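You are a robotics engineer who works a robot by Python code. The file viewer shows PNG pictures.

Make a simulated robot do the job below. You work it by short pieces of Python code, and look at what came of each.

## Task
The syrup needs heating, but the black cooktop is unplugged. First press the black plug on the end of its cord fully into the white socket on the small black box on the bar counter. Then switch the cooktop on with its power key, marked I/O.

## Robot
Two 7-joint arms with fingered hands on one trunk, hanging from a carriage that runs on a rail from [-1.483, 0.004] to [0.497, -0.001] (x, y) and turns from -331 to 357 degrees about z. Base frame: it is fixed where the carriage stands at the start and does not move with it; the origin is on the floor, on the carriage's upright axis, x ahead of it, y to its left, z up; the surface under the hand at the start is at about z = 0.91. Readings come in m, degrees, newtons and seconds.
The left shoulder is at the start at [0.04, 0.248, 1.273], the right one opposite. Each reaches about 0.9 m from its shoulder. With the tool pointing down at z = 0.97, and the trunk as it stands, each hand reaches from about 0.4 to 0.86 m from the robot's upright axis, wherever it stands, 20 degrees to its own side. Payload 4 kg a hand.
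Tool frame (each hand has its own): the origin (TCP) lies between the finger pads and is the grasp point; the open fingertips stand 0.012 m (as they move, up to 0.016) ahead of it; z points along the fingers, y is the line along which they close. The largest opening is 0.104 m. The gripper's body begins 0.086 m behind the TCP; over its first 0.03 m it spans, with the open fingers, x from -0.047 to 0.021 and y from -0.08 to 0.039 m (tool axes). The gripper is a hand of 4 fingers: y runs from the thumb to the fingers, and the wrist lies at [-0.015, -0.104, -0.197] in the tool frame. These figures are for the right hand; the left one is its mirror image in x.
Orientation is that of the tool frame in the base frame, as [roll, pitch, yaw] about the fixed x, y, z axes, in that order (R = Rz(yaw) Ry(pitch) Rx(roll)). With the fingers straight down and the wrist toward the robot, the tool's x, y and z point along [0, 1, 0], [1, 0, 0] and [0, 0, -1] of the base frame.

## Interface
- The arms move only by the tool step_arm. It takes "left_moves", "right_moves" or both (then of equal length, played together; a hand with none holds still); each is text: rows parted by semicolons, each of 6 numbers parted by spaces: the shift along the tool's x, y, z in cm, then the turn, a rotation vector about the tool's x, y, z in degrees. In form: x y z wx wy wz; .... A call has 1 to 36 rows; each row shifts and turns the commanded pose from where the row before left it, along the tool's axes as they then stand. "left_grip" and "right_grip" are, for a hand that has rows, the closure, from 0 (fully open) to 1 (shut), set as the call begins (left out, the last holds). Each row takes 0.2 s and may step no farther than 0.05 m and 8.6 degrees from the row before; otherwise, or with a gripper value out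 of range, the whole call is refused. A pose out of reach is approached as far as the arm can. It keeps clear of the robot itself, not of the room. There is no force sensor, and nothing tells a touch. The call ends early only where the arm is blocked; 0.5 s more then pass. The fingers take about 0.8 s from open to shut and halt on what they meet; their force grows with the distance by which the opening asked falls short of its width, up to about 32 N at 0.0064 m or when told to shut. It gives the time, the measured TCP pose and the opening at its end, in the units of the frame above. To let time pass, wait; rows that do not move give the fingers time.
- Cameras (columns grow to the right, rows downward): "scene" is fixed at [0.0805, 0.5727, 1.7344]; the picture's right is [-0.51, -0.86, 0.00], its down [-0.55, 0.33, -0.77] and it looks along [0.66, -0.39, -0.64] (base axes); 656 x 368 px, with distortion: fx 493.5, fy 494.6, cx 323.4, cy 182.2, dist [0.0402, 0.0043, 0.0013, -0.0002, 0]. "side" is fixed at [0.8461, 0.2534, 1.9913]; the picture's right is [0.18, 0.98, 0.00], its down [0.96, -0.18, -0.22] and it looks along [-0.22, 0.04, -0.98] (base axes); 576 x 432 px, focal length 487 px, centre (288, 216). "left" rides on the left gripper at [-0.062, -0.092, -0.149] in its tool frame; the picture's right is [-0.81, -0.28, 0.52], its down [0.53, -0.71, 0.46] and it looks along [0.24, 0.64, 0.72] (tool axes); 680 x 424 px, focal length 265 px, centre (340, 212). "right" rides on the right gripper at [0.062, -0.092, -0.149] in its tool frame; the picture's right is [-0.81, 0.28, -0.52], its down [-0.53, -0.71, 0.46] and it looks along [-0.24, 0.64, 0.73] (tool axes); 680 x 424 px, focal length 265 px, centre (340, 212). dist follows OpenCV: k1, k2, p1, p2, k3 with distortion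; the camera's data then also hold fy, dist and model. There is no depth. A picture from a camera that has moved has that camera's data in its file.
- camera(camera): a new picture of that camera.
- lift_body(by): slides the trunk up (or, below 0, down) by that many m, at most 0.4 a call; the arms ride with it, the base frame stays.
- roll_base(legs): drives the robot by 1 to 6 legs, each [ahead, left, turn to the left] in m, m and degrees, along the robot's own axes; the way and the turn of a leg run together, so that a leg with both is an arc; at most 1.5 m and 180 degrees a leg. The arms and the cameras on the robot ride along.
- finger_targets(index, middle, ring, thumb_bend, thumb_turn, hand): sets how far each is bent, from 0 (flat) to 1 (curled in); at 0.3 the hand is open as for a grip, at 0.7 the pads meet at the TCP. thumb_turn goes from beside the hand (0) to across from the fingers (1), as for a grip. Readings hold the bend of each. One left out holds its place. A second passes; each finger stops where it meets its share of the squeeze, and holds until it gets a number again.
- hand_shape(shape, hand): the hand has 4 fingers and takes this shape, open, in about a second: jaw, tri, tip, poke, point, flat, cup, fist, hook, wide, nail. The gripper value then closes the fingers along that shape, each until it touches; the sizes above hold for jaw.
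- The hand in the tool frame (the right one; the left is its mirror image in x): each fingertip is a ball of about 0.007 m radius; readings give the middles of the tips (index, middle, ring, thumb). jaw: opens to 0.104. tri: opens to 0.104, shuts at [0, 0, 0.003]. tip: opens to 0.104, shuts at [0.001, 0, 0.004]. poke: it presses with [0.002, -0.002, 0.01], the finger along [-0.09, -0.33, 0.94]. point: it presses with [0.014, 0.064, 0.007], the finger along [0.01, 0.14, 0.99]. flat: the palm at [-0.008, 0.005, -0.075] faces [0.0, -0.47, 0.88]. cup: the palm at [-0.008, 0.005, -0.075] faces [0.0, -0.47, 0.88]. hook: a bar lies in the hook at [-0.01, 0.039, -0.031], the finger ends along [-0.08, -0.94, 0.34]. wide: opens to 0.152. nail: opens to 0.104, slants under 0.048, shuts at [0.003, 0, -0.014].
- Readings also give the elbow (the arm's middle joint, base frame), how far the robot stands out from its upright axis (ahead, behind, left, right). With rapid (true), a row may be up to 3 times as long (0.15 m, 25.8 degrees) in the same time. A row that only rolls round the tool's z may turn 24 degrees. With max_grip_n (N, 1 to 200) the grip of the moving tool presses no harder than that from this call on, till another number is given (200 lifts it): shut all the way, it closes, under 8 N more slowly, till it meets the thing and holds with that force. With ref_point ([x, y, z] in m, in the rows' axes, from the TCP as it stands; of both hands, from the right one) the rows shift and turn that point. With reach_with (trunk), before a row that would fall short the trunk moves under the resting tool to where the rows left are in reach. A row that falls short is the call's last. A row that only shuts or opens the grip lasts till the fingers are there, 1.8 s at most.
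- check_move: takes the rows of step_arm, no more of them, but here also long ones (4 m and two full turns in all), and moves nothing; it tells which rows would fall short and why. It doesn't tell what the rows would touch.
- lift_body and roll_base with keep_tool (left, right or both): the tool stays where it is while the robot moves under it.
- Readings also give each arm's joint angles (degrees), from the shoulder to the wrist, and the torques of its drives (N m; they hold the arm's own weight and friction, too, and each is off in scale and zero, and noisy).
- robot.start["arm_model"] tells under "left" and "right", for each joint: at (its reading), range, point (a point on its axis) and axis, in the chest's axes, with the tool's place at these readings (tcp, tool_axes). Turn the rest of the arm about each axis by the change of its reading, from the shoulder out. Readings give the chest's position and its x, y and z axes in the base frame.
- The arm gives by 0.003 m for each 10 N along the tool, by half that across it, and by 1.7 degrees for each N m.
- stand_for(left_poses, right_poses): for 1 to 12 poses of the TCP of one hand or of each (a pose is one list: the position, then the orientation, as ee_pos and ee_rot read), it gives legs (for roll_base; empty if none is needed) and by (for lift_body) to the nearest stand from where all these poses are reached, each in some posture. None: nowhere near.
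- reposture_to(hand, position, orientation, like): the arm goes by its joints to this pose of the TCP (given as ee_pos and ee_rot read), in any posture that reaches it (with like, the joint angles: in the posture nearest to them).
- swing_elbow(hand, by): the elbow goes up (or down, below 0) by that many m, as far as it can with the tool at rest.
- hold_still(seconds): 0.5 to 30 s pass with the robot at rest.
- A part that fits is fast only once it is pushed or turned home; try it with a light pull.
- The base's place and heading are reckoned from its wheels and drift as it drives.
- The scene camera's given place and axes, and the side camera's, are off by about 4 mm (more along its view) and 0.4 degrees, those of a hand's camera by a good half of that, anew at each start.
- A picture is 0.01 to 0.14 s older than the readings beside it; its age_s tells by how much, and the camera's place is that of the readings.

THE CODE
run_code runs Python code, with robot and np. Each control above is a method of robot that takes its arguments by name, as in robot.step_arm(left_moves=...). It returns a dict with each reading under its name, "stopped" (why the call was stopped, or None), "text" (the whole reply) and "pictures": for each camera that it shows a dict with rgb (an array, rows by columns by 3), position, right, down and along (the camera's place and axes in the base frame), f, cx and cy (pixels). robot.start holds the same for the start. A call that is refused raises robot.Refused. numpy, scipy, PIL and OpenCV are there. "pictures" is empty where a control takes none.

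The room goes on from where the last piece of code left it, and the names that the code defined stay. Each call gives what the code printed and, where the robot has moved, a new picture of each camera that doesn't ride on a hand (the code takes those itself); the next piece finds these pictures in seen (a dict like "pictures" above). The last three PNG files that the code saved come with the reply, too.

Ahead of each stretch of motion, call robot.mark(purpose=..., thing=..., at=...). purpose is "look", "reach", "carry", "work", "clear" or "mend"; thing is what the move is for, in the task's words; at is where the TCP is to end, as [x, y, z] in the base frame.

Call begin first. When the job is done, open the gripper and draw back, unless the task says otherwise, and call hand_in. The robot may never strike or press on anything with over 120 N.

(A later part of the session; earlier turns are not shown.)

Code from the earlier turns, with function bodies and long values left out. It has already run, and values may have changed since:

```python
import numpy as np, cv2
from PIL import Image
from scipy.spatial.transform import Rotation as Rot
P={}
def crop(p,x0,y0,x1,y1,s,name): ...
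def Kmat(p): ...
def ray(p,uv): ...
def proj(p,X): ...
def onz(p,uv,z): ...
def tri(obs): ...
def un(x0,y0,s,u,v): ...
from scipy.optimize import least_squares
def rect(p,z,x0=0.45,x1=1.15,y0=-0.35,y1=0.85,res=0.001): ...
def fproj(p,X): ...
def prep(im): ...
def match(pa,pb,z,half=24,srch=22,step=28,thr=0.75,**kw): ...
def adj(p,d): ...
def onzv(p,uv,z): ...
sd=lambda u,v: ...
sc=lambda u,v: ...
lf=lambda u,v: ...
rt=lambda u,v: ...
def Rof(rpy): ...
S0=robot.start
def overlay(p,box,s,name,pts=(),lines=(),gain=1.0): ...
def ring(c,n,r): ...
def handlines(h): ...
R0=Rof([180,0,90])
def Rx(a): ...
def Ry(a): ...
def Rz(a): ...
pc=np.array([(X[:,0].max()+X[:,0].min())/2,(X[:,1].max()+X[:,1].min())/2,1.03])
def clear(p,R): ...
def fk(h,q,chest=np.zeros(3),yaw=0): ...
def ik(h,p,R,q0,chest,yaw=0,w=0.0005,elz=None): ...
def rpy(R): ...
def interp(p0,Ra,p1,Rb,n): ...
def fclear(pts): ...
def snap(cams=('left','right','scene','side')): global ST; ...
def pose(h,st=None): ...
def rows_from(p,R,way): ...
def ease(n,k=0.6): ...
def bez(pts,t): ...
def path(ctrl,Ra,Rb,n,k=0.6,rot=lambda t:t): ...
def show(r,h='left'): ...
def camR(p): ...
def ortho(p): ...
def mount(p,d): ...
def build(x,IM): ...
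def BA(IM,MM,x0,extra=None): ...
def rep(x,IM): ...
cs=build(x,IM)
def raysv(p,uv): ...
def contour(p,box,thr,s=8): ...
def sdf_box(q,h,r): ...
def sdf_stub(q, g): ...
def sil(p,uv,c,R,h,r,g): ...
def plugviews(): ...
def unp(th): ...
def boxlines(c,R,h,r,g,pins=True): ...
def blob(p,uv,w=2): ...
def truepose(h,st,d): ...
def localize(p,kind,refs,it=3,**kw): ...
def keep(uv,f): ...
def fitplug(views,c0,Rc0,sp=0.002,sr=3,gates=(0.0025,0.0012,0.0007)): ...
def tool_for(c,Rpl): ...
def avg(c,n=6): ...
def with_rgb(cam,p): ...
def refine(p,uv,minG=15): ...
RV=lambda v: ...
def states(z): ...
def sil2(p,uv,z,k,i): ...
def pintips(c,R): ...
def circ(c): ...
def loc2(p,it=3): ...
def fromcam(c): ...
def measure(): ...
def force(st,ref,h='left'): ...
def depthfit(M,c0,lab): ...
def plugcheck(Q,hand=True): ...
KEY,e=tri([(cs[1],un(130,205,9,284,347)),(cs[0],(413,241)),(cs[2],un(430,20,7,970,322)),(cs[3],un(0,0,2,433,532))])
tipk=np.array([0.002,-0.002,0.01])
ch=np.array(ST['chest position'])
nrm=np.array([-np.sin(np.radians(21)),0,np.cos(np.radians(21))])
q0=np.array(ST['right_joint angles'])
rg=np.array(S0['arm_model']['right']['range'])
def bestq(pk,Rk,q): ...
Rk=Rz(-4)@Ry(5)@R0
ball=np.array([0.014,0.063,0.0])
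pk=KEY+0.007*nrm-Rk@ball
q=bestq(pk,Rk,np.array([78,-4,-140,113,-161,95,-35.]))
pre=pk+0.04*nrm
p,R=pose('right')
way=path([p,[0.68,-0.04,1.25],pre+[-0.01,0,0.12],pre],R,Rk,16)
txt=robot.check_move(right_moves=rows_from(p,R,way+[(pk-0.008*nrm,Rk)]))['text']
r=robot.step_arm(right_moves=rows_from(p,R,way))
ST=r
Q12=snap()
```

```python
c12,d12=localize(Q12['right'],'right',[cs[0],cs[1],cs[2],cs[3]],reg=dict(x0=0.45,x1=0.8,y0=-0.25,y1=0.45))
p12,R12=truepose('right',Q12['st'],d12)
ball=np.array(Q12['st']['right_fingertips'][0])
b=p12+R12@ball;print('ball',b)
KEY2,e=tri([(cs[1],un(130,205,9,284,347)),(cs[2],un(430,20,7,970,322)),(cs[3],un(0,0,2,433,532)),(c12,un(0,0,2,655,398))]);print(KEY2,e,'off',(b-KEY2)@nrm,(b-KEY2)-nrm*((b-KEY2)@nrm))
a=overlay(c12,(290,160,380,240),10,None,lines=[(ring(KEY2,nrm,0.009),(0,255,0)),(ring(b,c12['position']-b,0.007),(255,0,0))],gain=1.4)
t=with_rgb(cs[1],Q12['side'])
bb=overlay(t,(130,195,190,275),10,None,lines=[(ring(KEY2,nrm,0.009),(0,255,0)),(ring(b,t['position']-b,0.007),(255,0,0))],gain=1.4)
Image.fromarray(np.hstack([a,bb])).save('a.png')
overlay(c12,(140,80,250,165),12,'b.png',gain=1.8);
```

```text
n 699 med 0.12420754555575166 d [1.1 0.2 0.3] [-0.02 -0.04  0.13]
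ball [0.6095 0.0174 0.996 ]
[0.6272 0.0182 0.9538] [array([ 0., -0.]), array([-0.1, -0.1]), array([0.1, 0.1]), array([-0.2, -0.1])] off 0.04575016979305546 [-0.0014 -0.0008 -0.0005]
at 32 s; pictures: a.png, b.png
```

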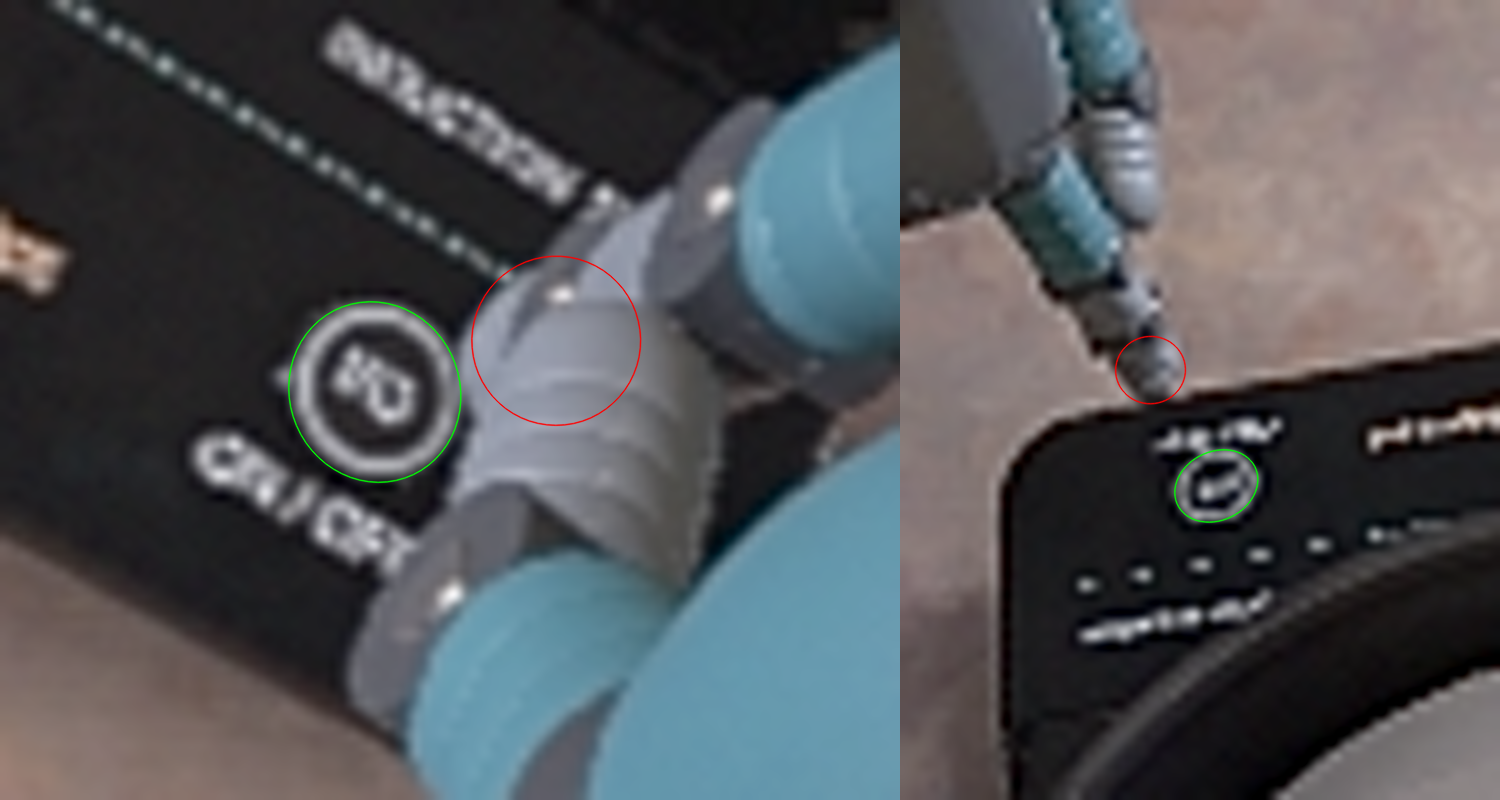

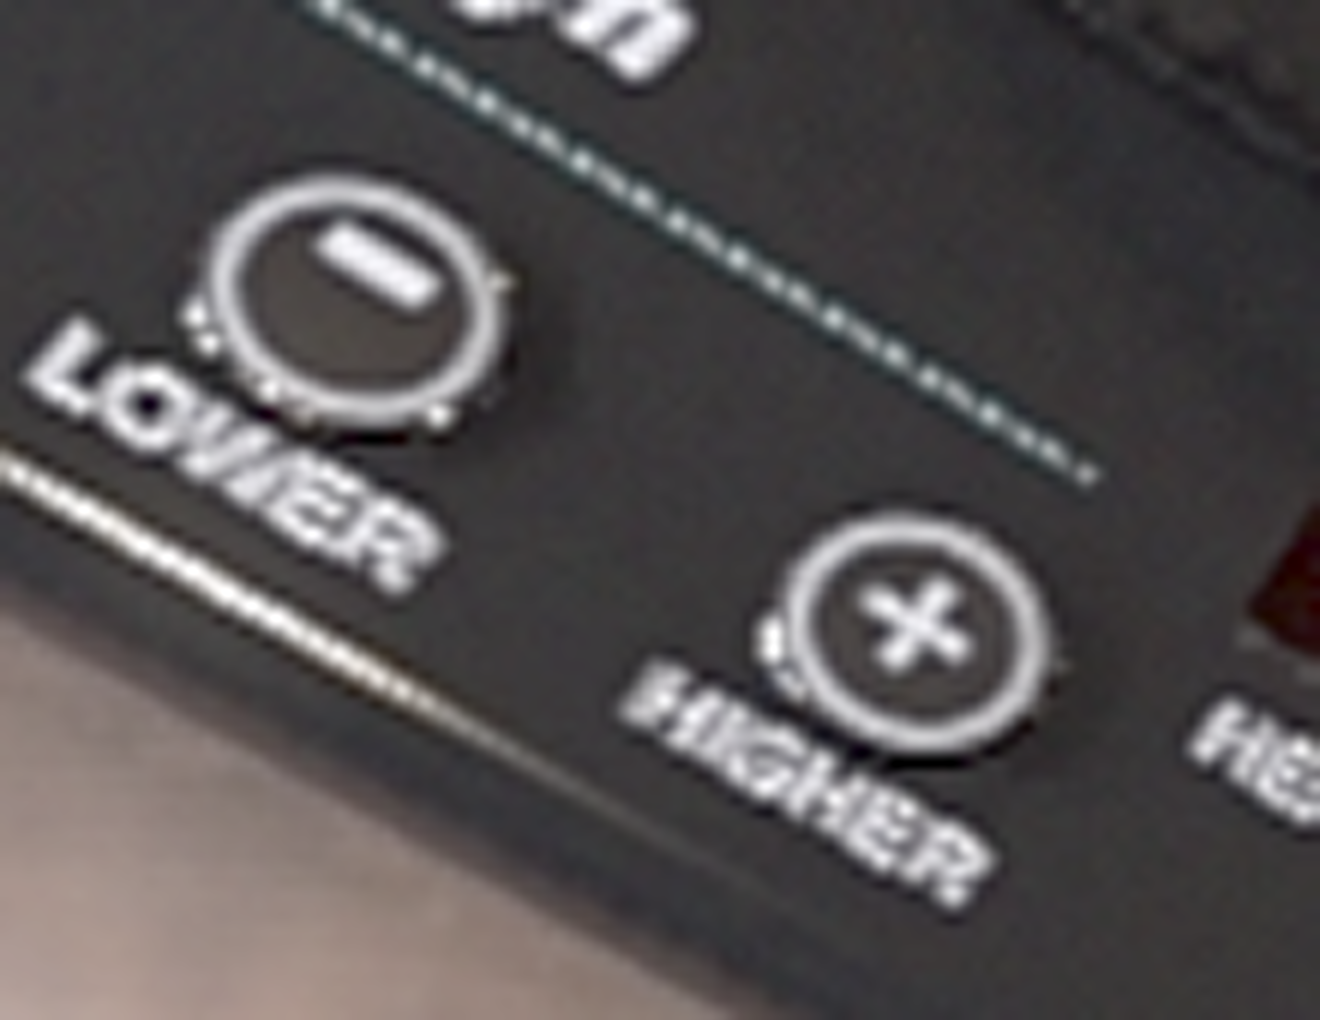

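```python
tgt=KEY2+0.0005*nrm
dv=tgt-b
way=[(p12+dv*k,R12) for k in (0.2,0.48,0.7,0.84,0.93,1.0)]
robot.mark(purpose="work",thing="power key I/O of the cooktop",at=[float(v) for v in p12+dv])
r=robot.step_arm(right_moves=rows_from(p12,R12,way));show(r,'right');ST=r
Q13=snap(('right','side'))
print('force',force(Q13['st'],Q12['st'],'right'),'moved',np.array(Q13['st']['right_ee_pos'])-Q12['st']['right_ee_pos'],'asked',dv)
crop(Q13['right'],100,0,440,260,4,'a.png');crop(Q13['side'],130,195,280,275,9,'b.png')
```

```text
stopped None t 33.9
  ee_pos [0.5635, 0.0108, 0.9638]
  ee_rot [-175.8, 0.0, 85.9]
  opening 0.0
  bend [0.3, 1.0, 1.0, 0.99, 0.87]
  fingertips [[0.013, 0.0615, 0.0008], [-0.0096, -0.0067, -0.0564], [-0.0248, -0.0098, -0.0626], [0.0178, 0.0308, -0.027]]
  joint angles [73.6, 6.9, -128.8, 119.1, -151.6, 88.4, -44.1]
  joint torques [9.67, 0.93, 2.34, 2.69, -0.17, -0.28, -0.12]
  elbow [0.6365, -0.2662, 1.3304]
  chest [0.2923, -0.0008, 1.442]
force [ 1.781   0.2466 -8.1855] moved [ 0.0173  0.0024 -0.0389] asked [ 0.0176  0.0008 -0.0417]
at 34 s; pictures: scene, side, a.png, b.png
```

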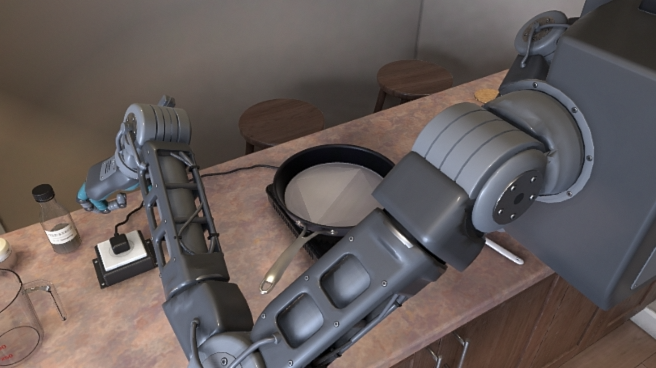

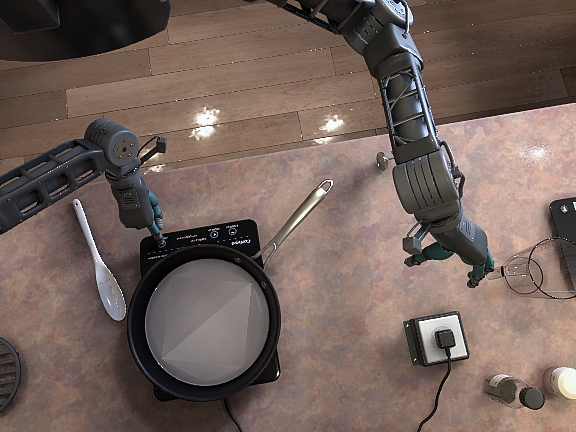

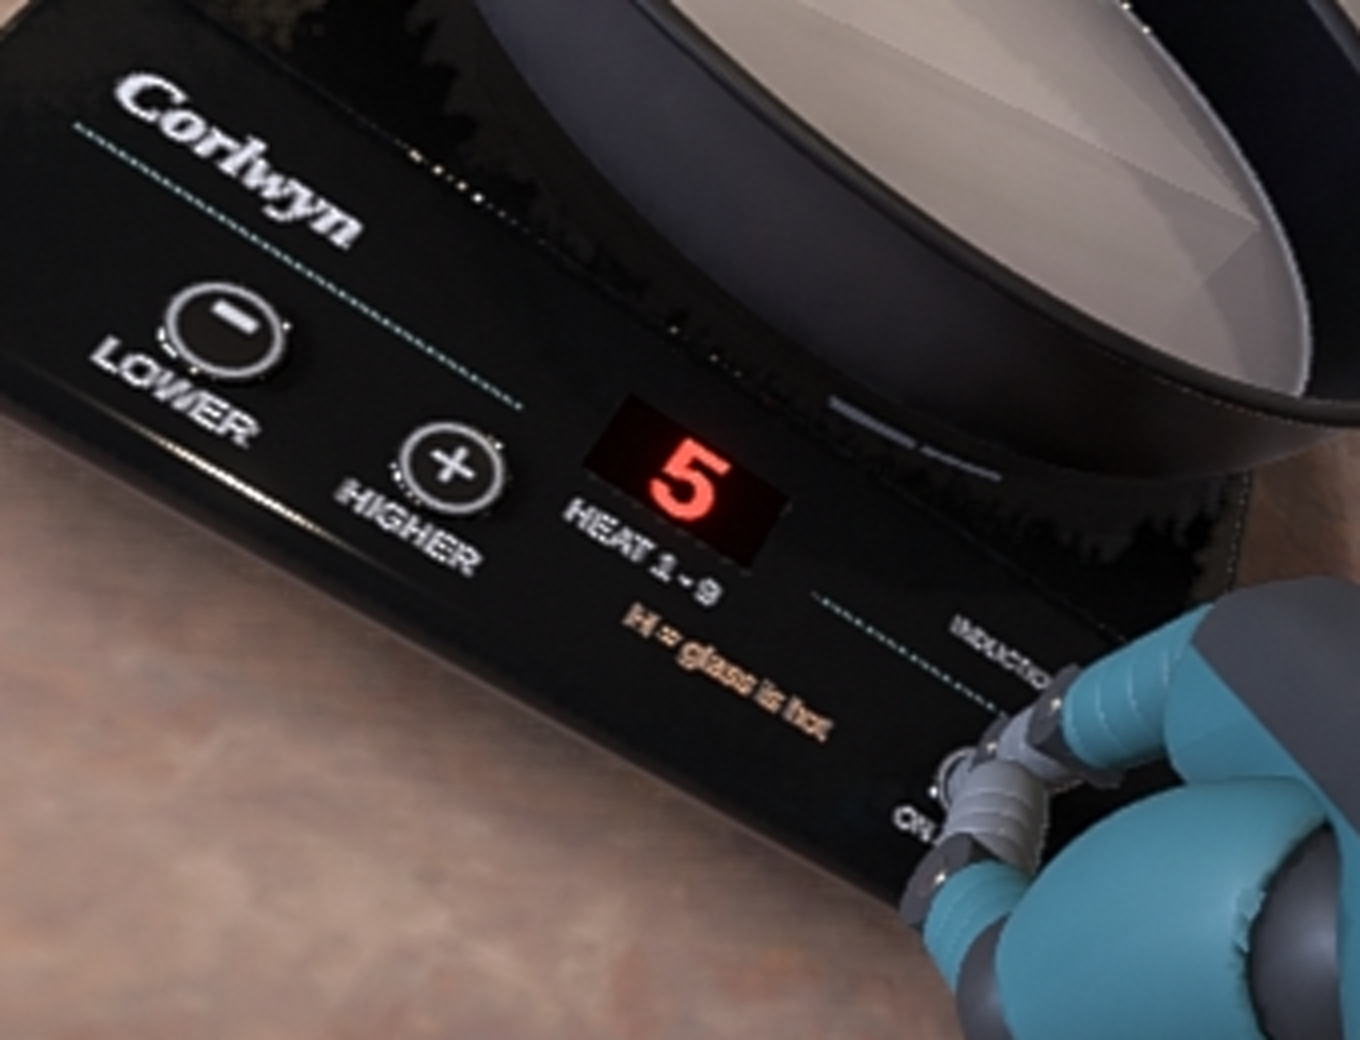

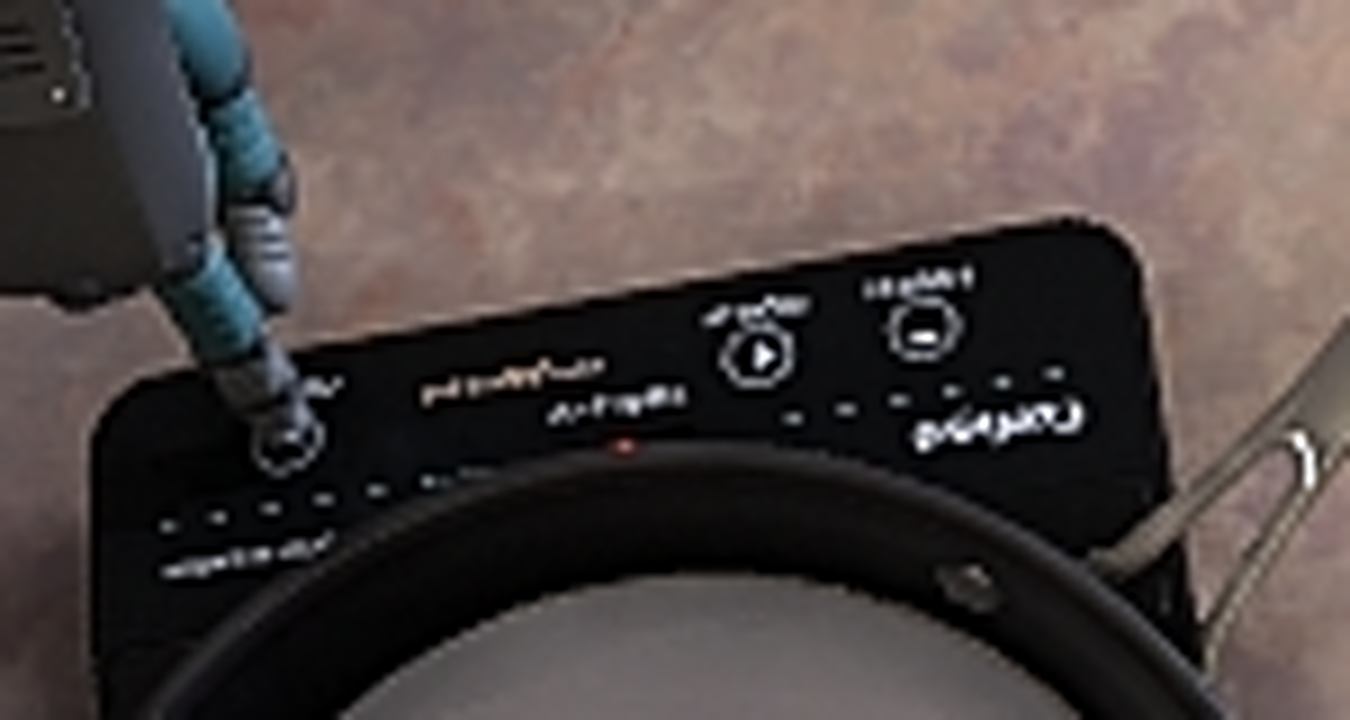

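```python
p=p12+dv
pe=np.array([0.56,-0.05,1.14])
way=path([p,p+0.09*nrm,pe],R12,R12,7,k=0.6)
rows=rows_from(p,R12,way)
txt=robot.check_move(right_moves=rows)['text'];print(txt)
robot.mark(purpose="clear",thing="power key I/O of the cooktop",at=[float(v) for v in pe])
r=robot.step_arm(right_moves=rows);print(r['stopped'])
r=robot.hand_shape(shape='jaw',hand='right');show(r,'right');ST=r
Q14=snap()
plugcheck(Q14)
crop(Q14['right'],0,0,680,424,2,'a.png')
d=np.abs(Q14['side']['rgb'].astype(int)-P['side']['rgb']).max(2)
Image.fromarray(np.hstack([Q14['side']['rgb'],np.repeat(np.clip(d*3,0,255).astype(np.uint8)[...,None],3,2)])).save('b.png')
```

```text
right hand would fall short: row 7 (row 7: joint 4 at its end (1 is at the shoulder); short by 0.022 m and 0.0 degrees; the last pose is in reach with the trunk moved by 0.05 m; with reach_with the robot looks for a place from which the rows are in reach)
right fingertips at the last pose, as now bent (base frame): [[0.62, -0.042, 1.134], [0.556, -0.061, 1.198], [0.552, -0.075, 1.204], [0.593, -0.035, 1.164]]
None
stopped None t 37.2
  ee_pos [0.5531, -0.0381, 1.1209]
  ee_rot [-174.9, 0.2, 85.9]
  opening 0.0972
  bend [0.31, 0.32, 0.34, 0.34, 0.97]
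  fingertips [[0.0063, 0.0572, 0.0031], [-0.0115, 0.0563, 0.0041], [-0.0268, 0.054, 0.0008], [0.0005, -0.0571, 0.0036]]
  joint angles [88.1, 19.9, -115.7, 143.5, -136.5, 97.8, -48.1]
  joint torques [10.54, 1.27, 4.4, 4.09, -0.53, 0.17, -0.11]
  elbow [0.6466, -0.3357, 1.4192]
  chest [0.2921, -0.0015, 1.4432]
n 1159 30 med px 0.088788525566315 d [-2.2 -0.2  0.2] [-0.01 -0.02 -0.01] ring [24.9 24.8 24.8 24.6 24.4 24.7]
d [ 0.31  0.04 -0.12] [ 0.98 -0.09 -0.1 ] sig [0.12 0.08 0.21] [0.68 0.63 0.26] [101, 90, 138] 0.3735604963146577
centre [0.9279 0.5662 0.9685] [-0.0838 -0.9833 89.5998] gap mm -0.17386691307519353
at 42 s; pictures: scene, side, a.png, b.png
```

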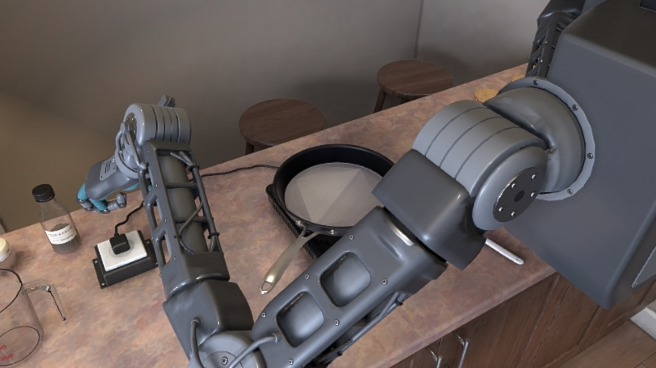

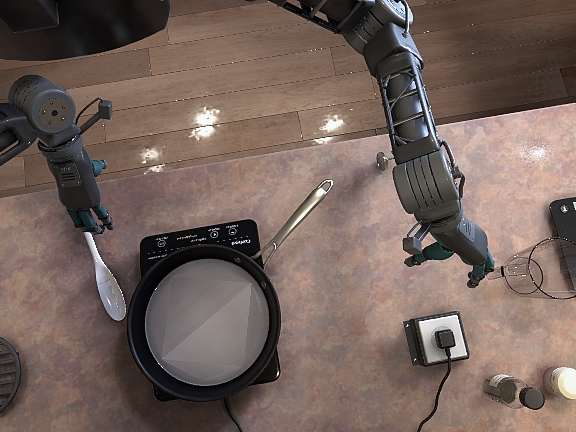

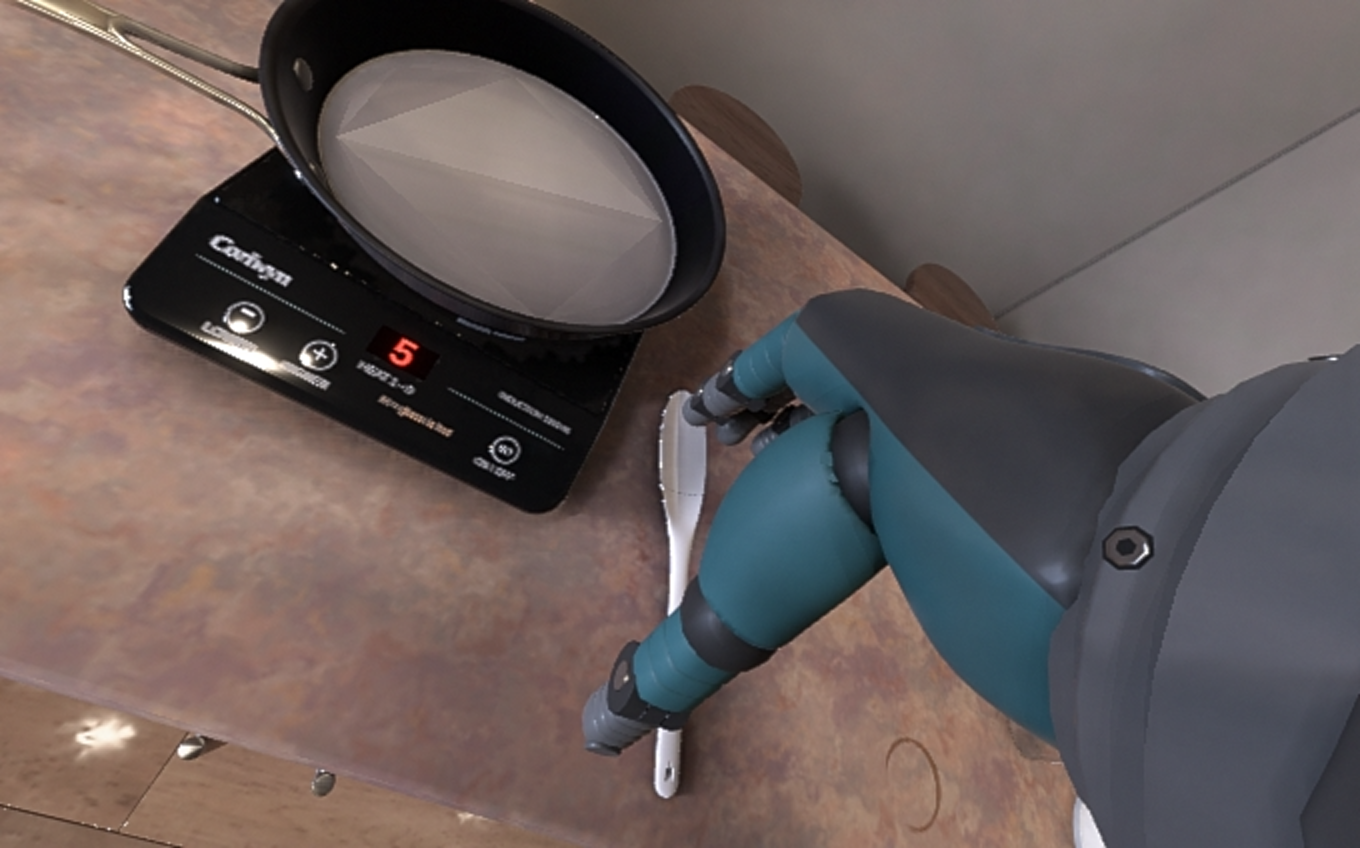

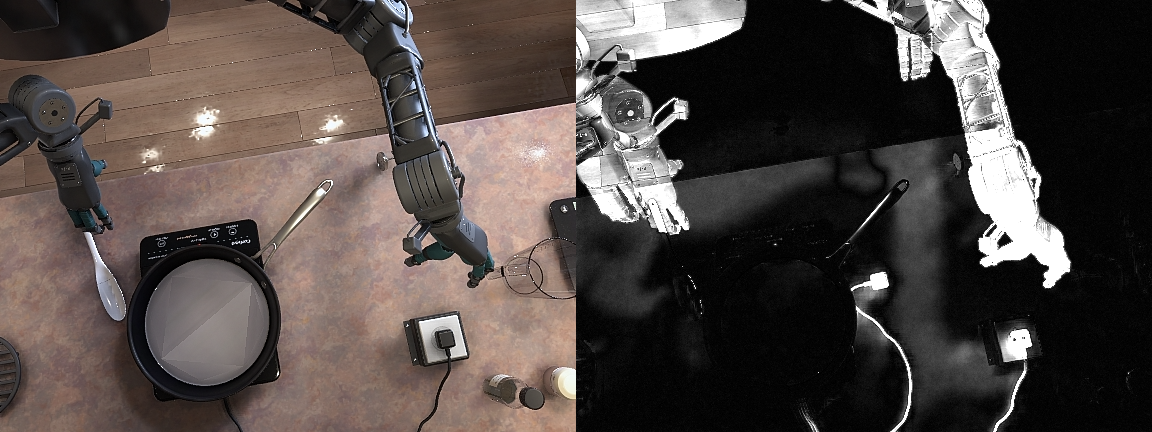

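Request:
hand_in()

```text
Handed in.
```

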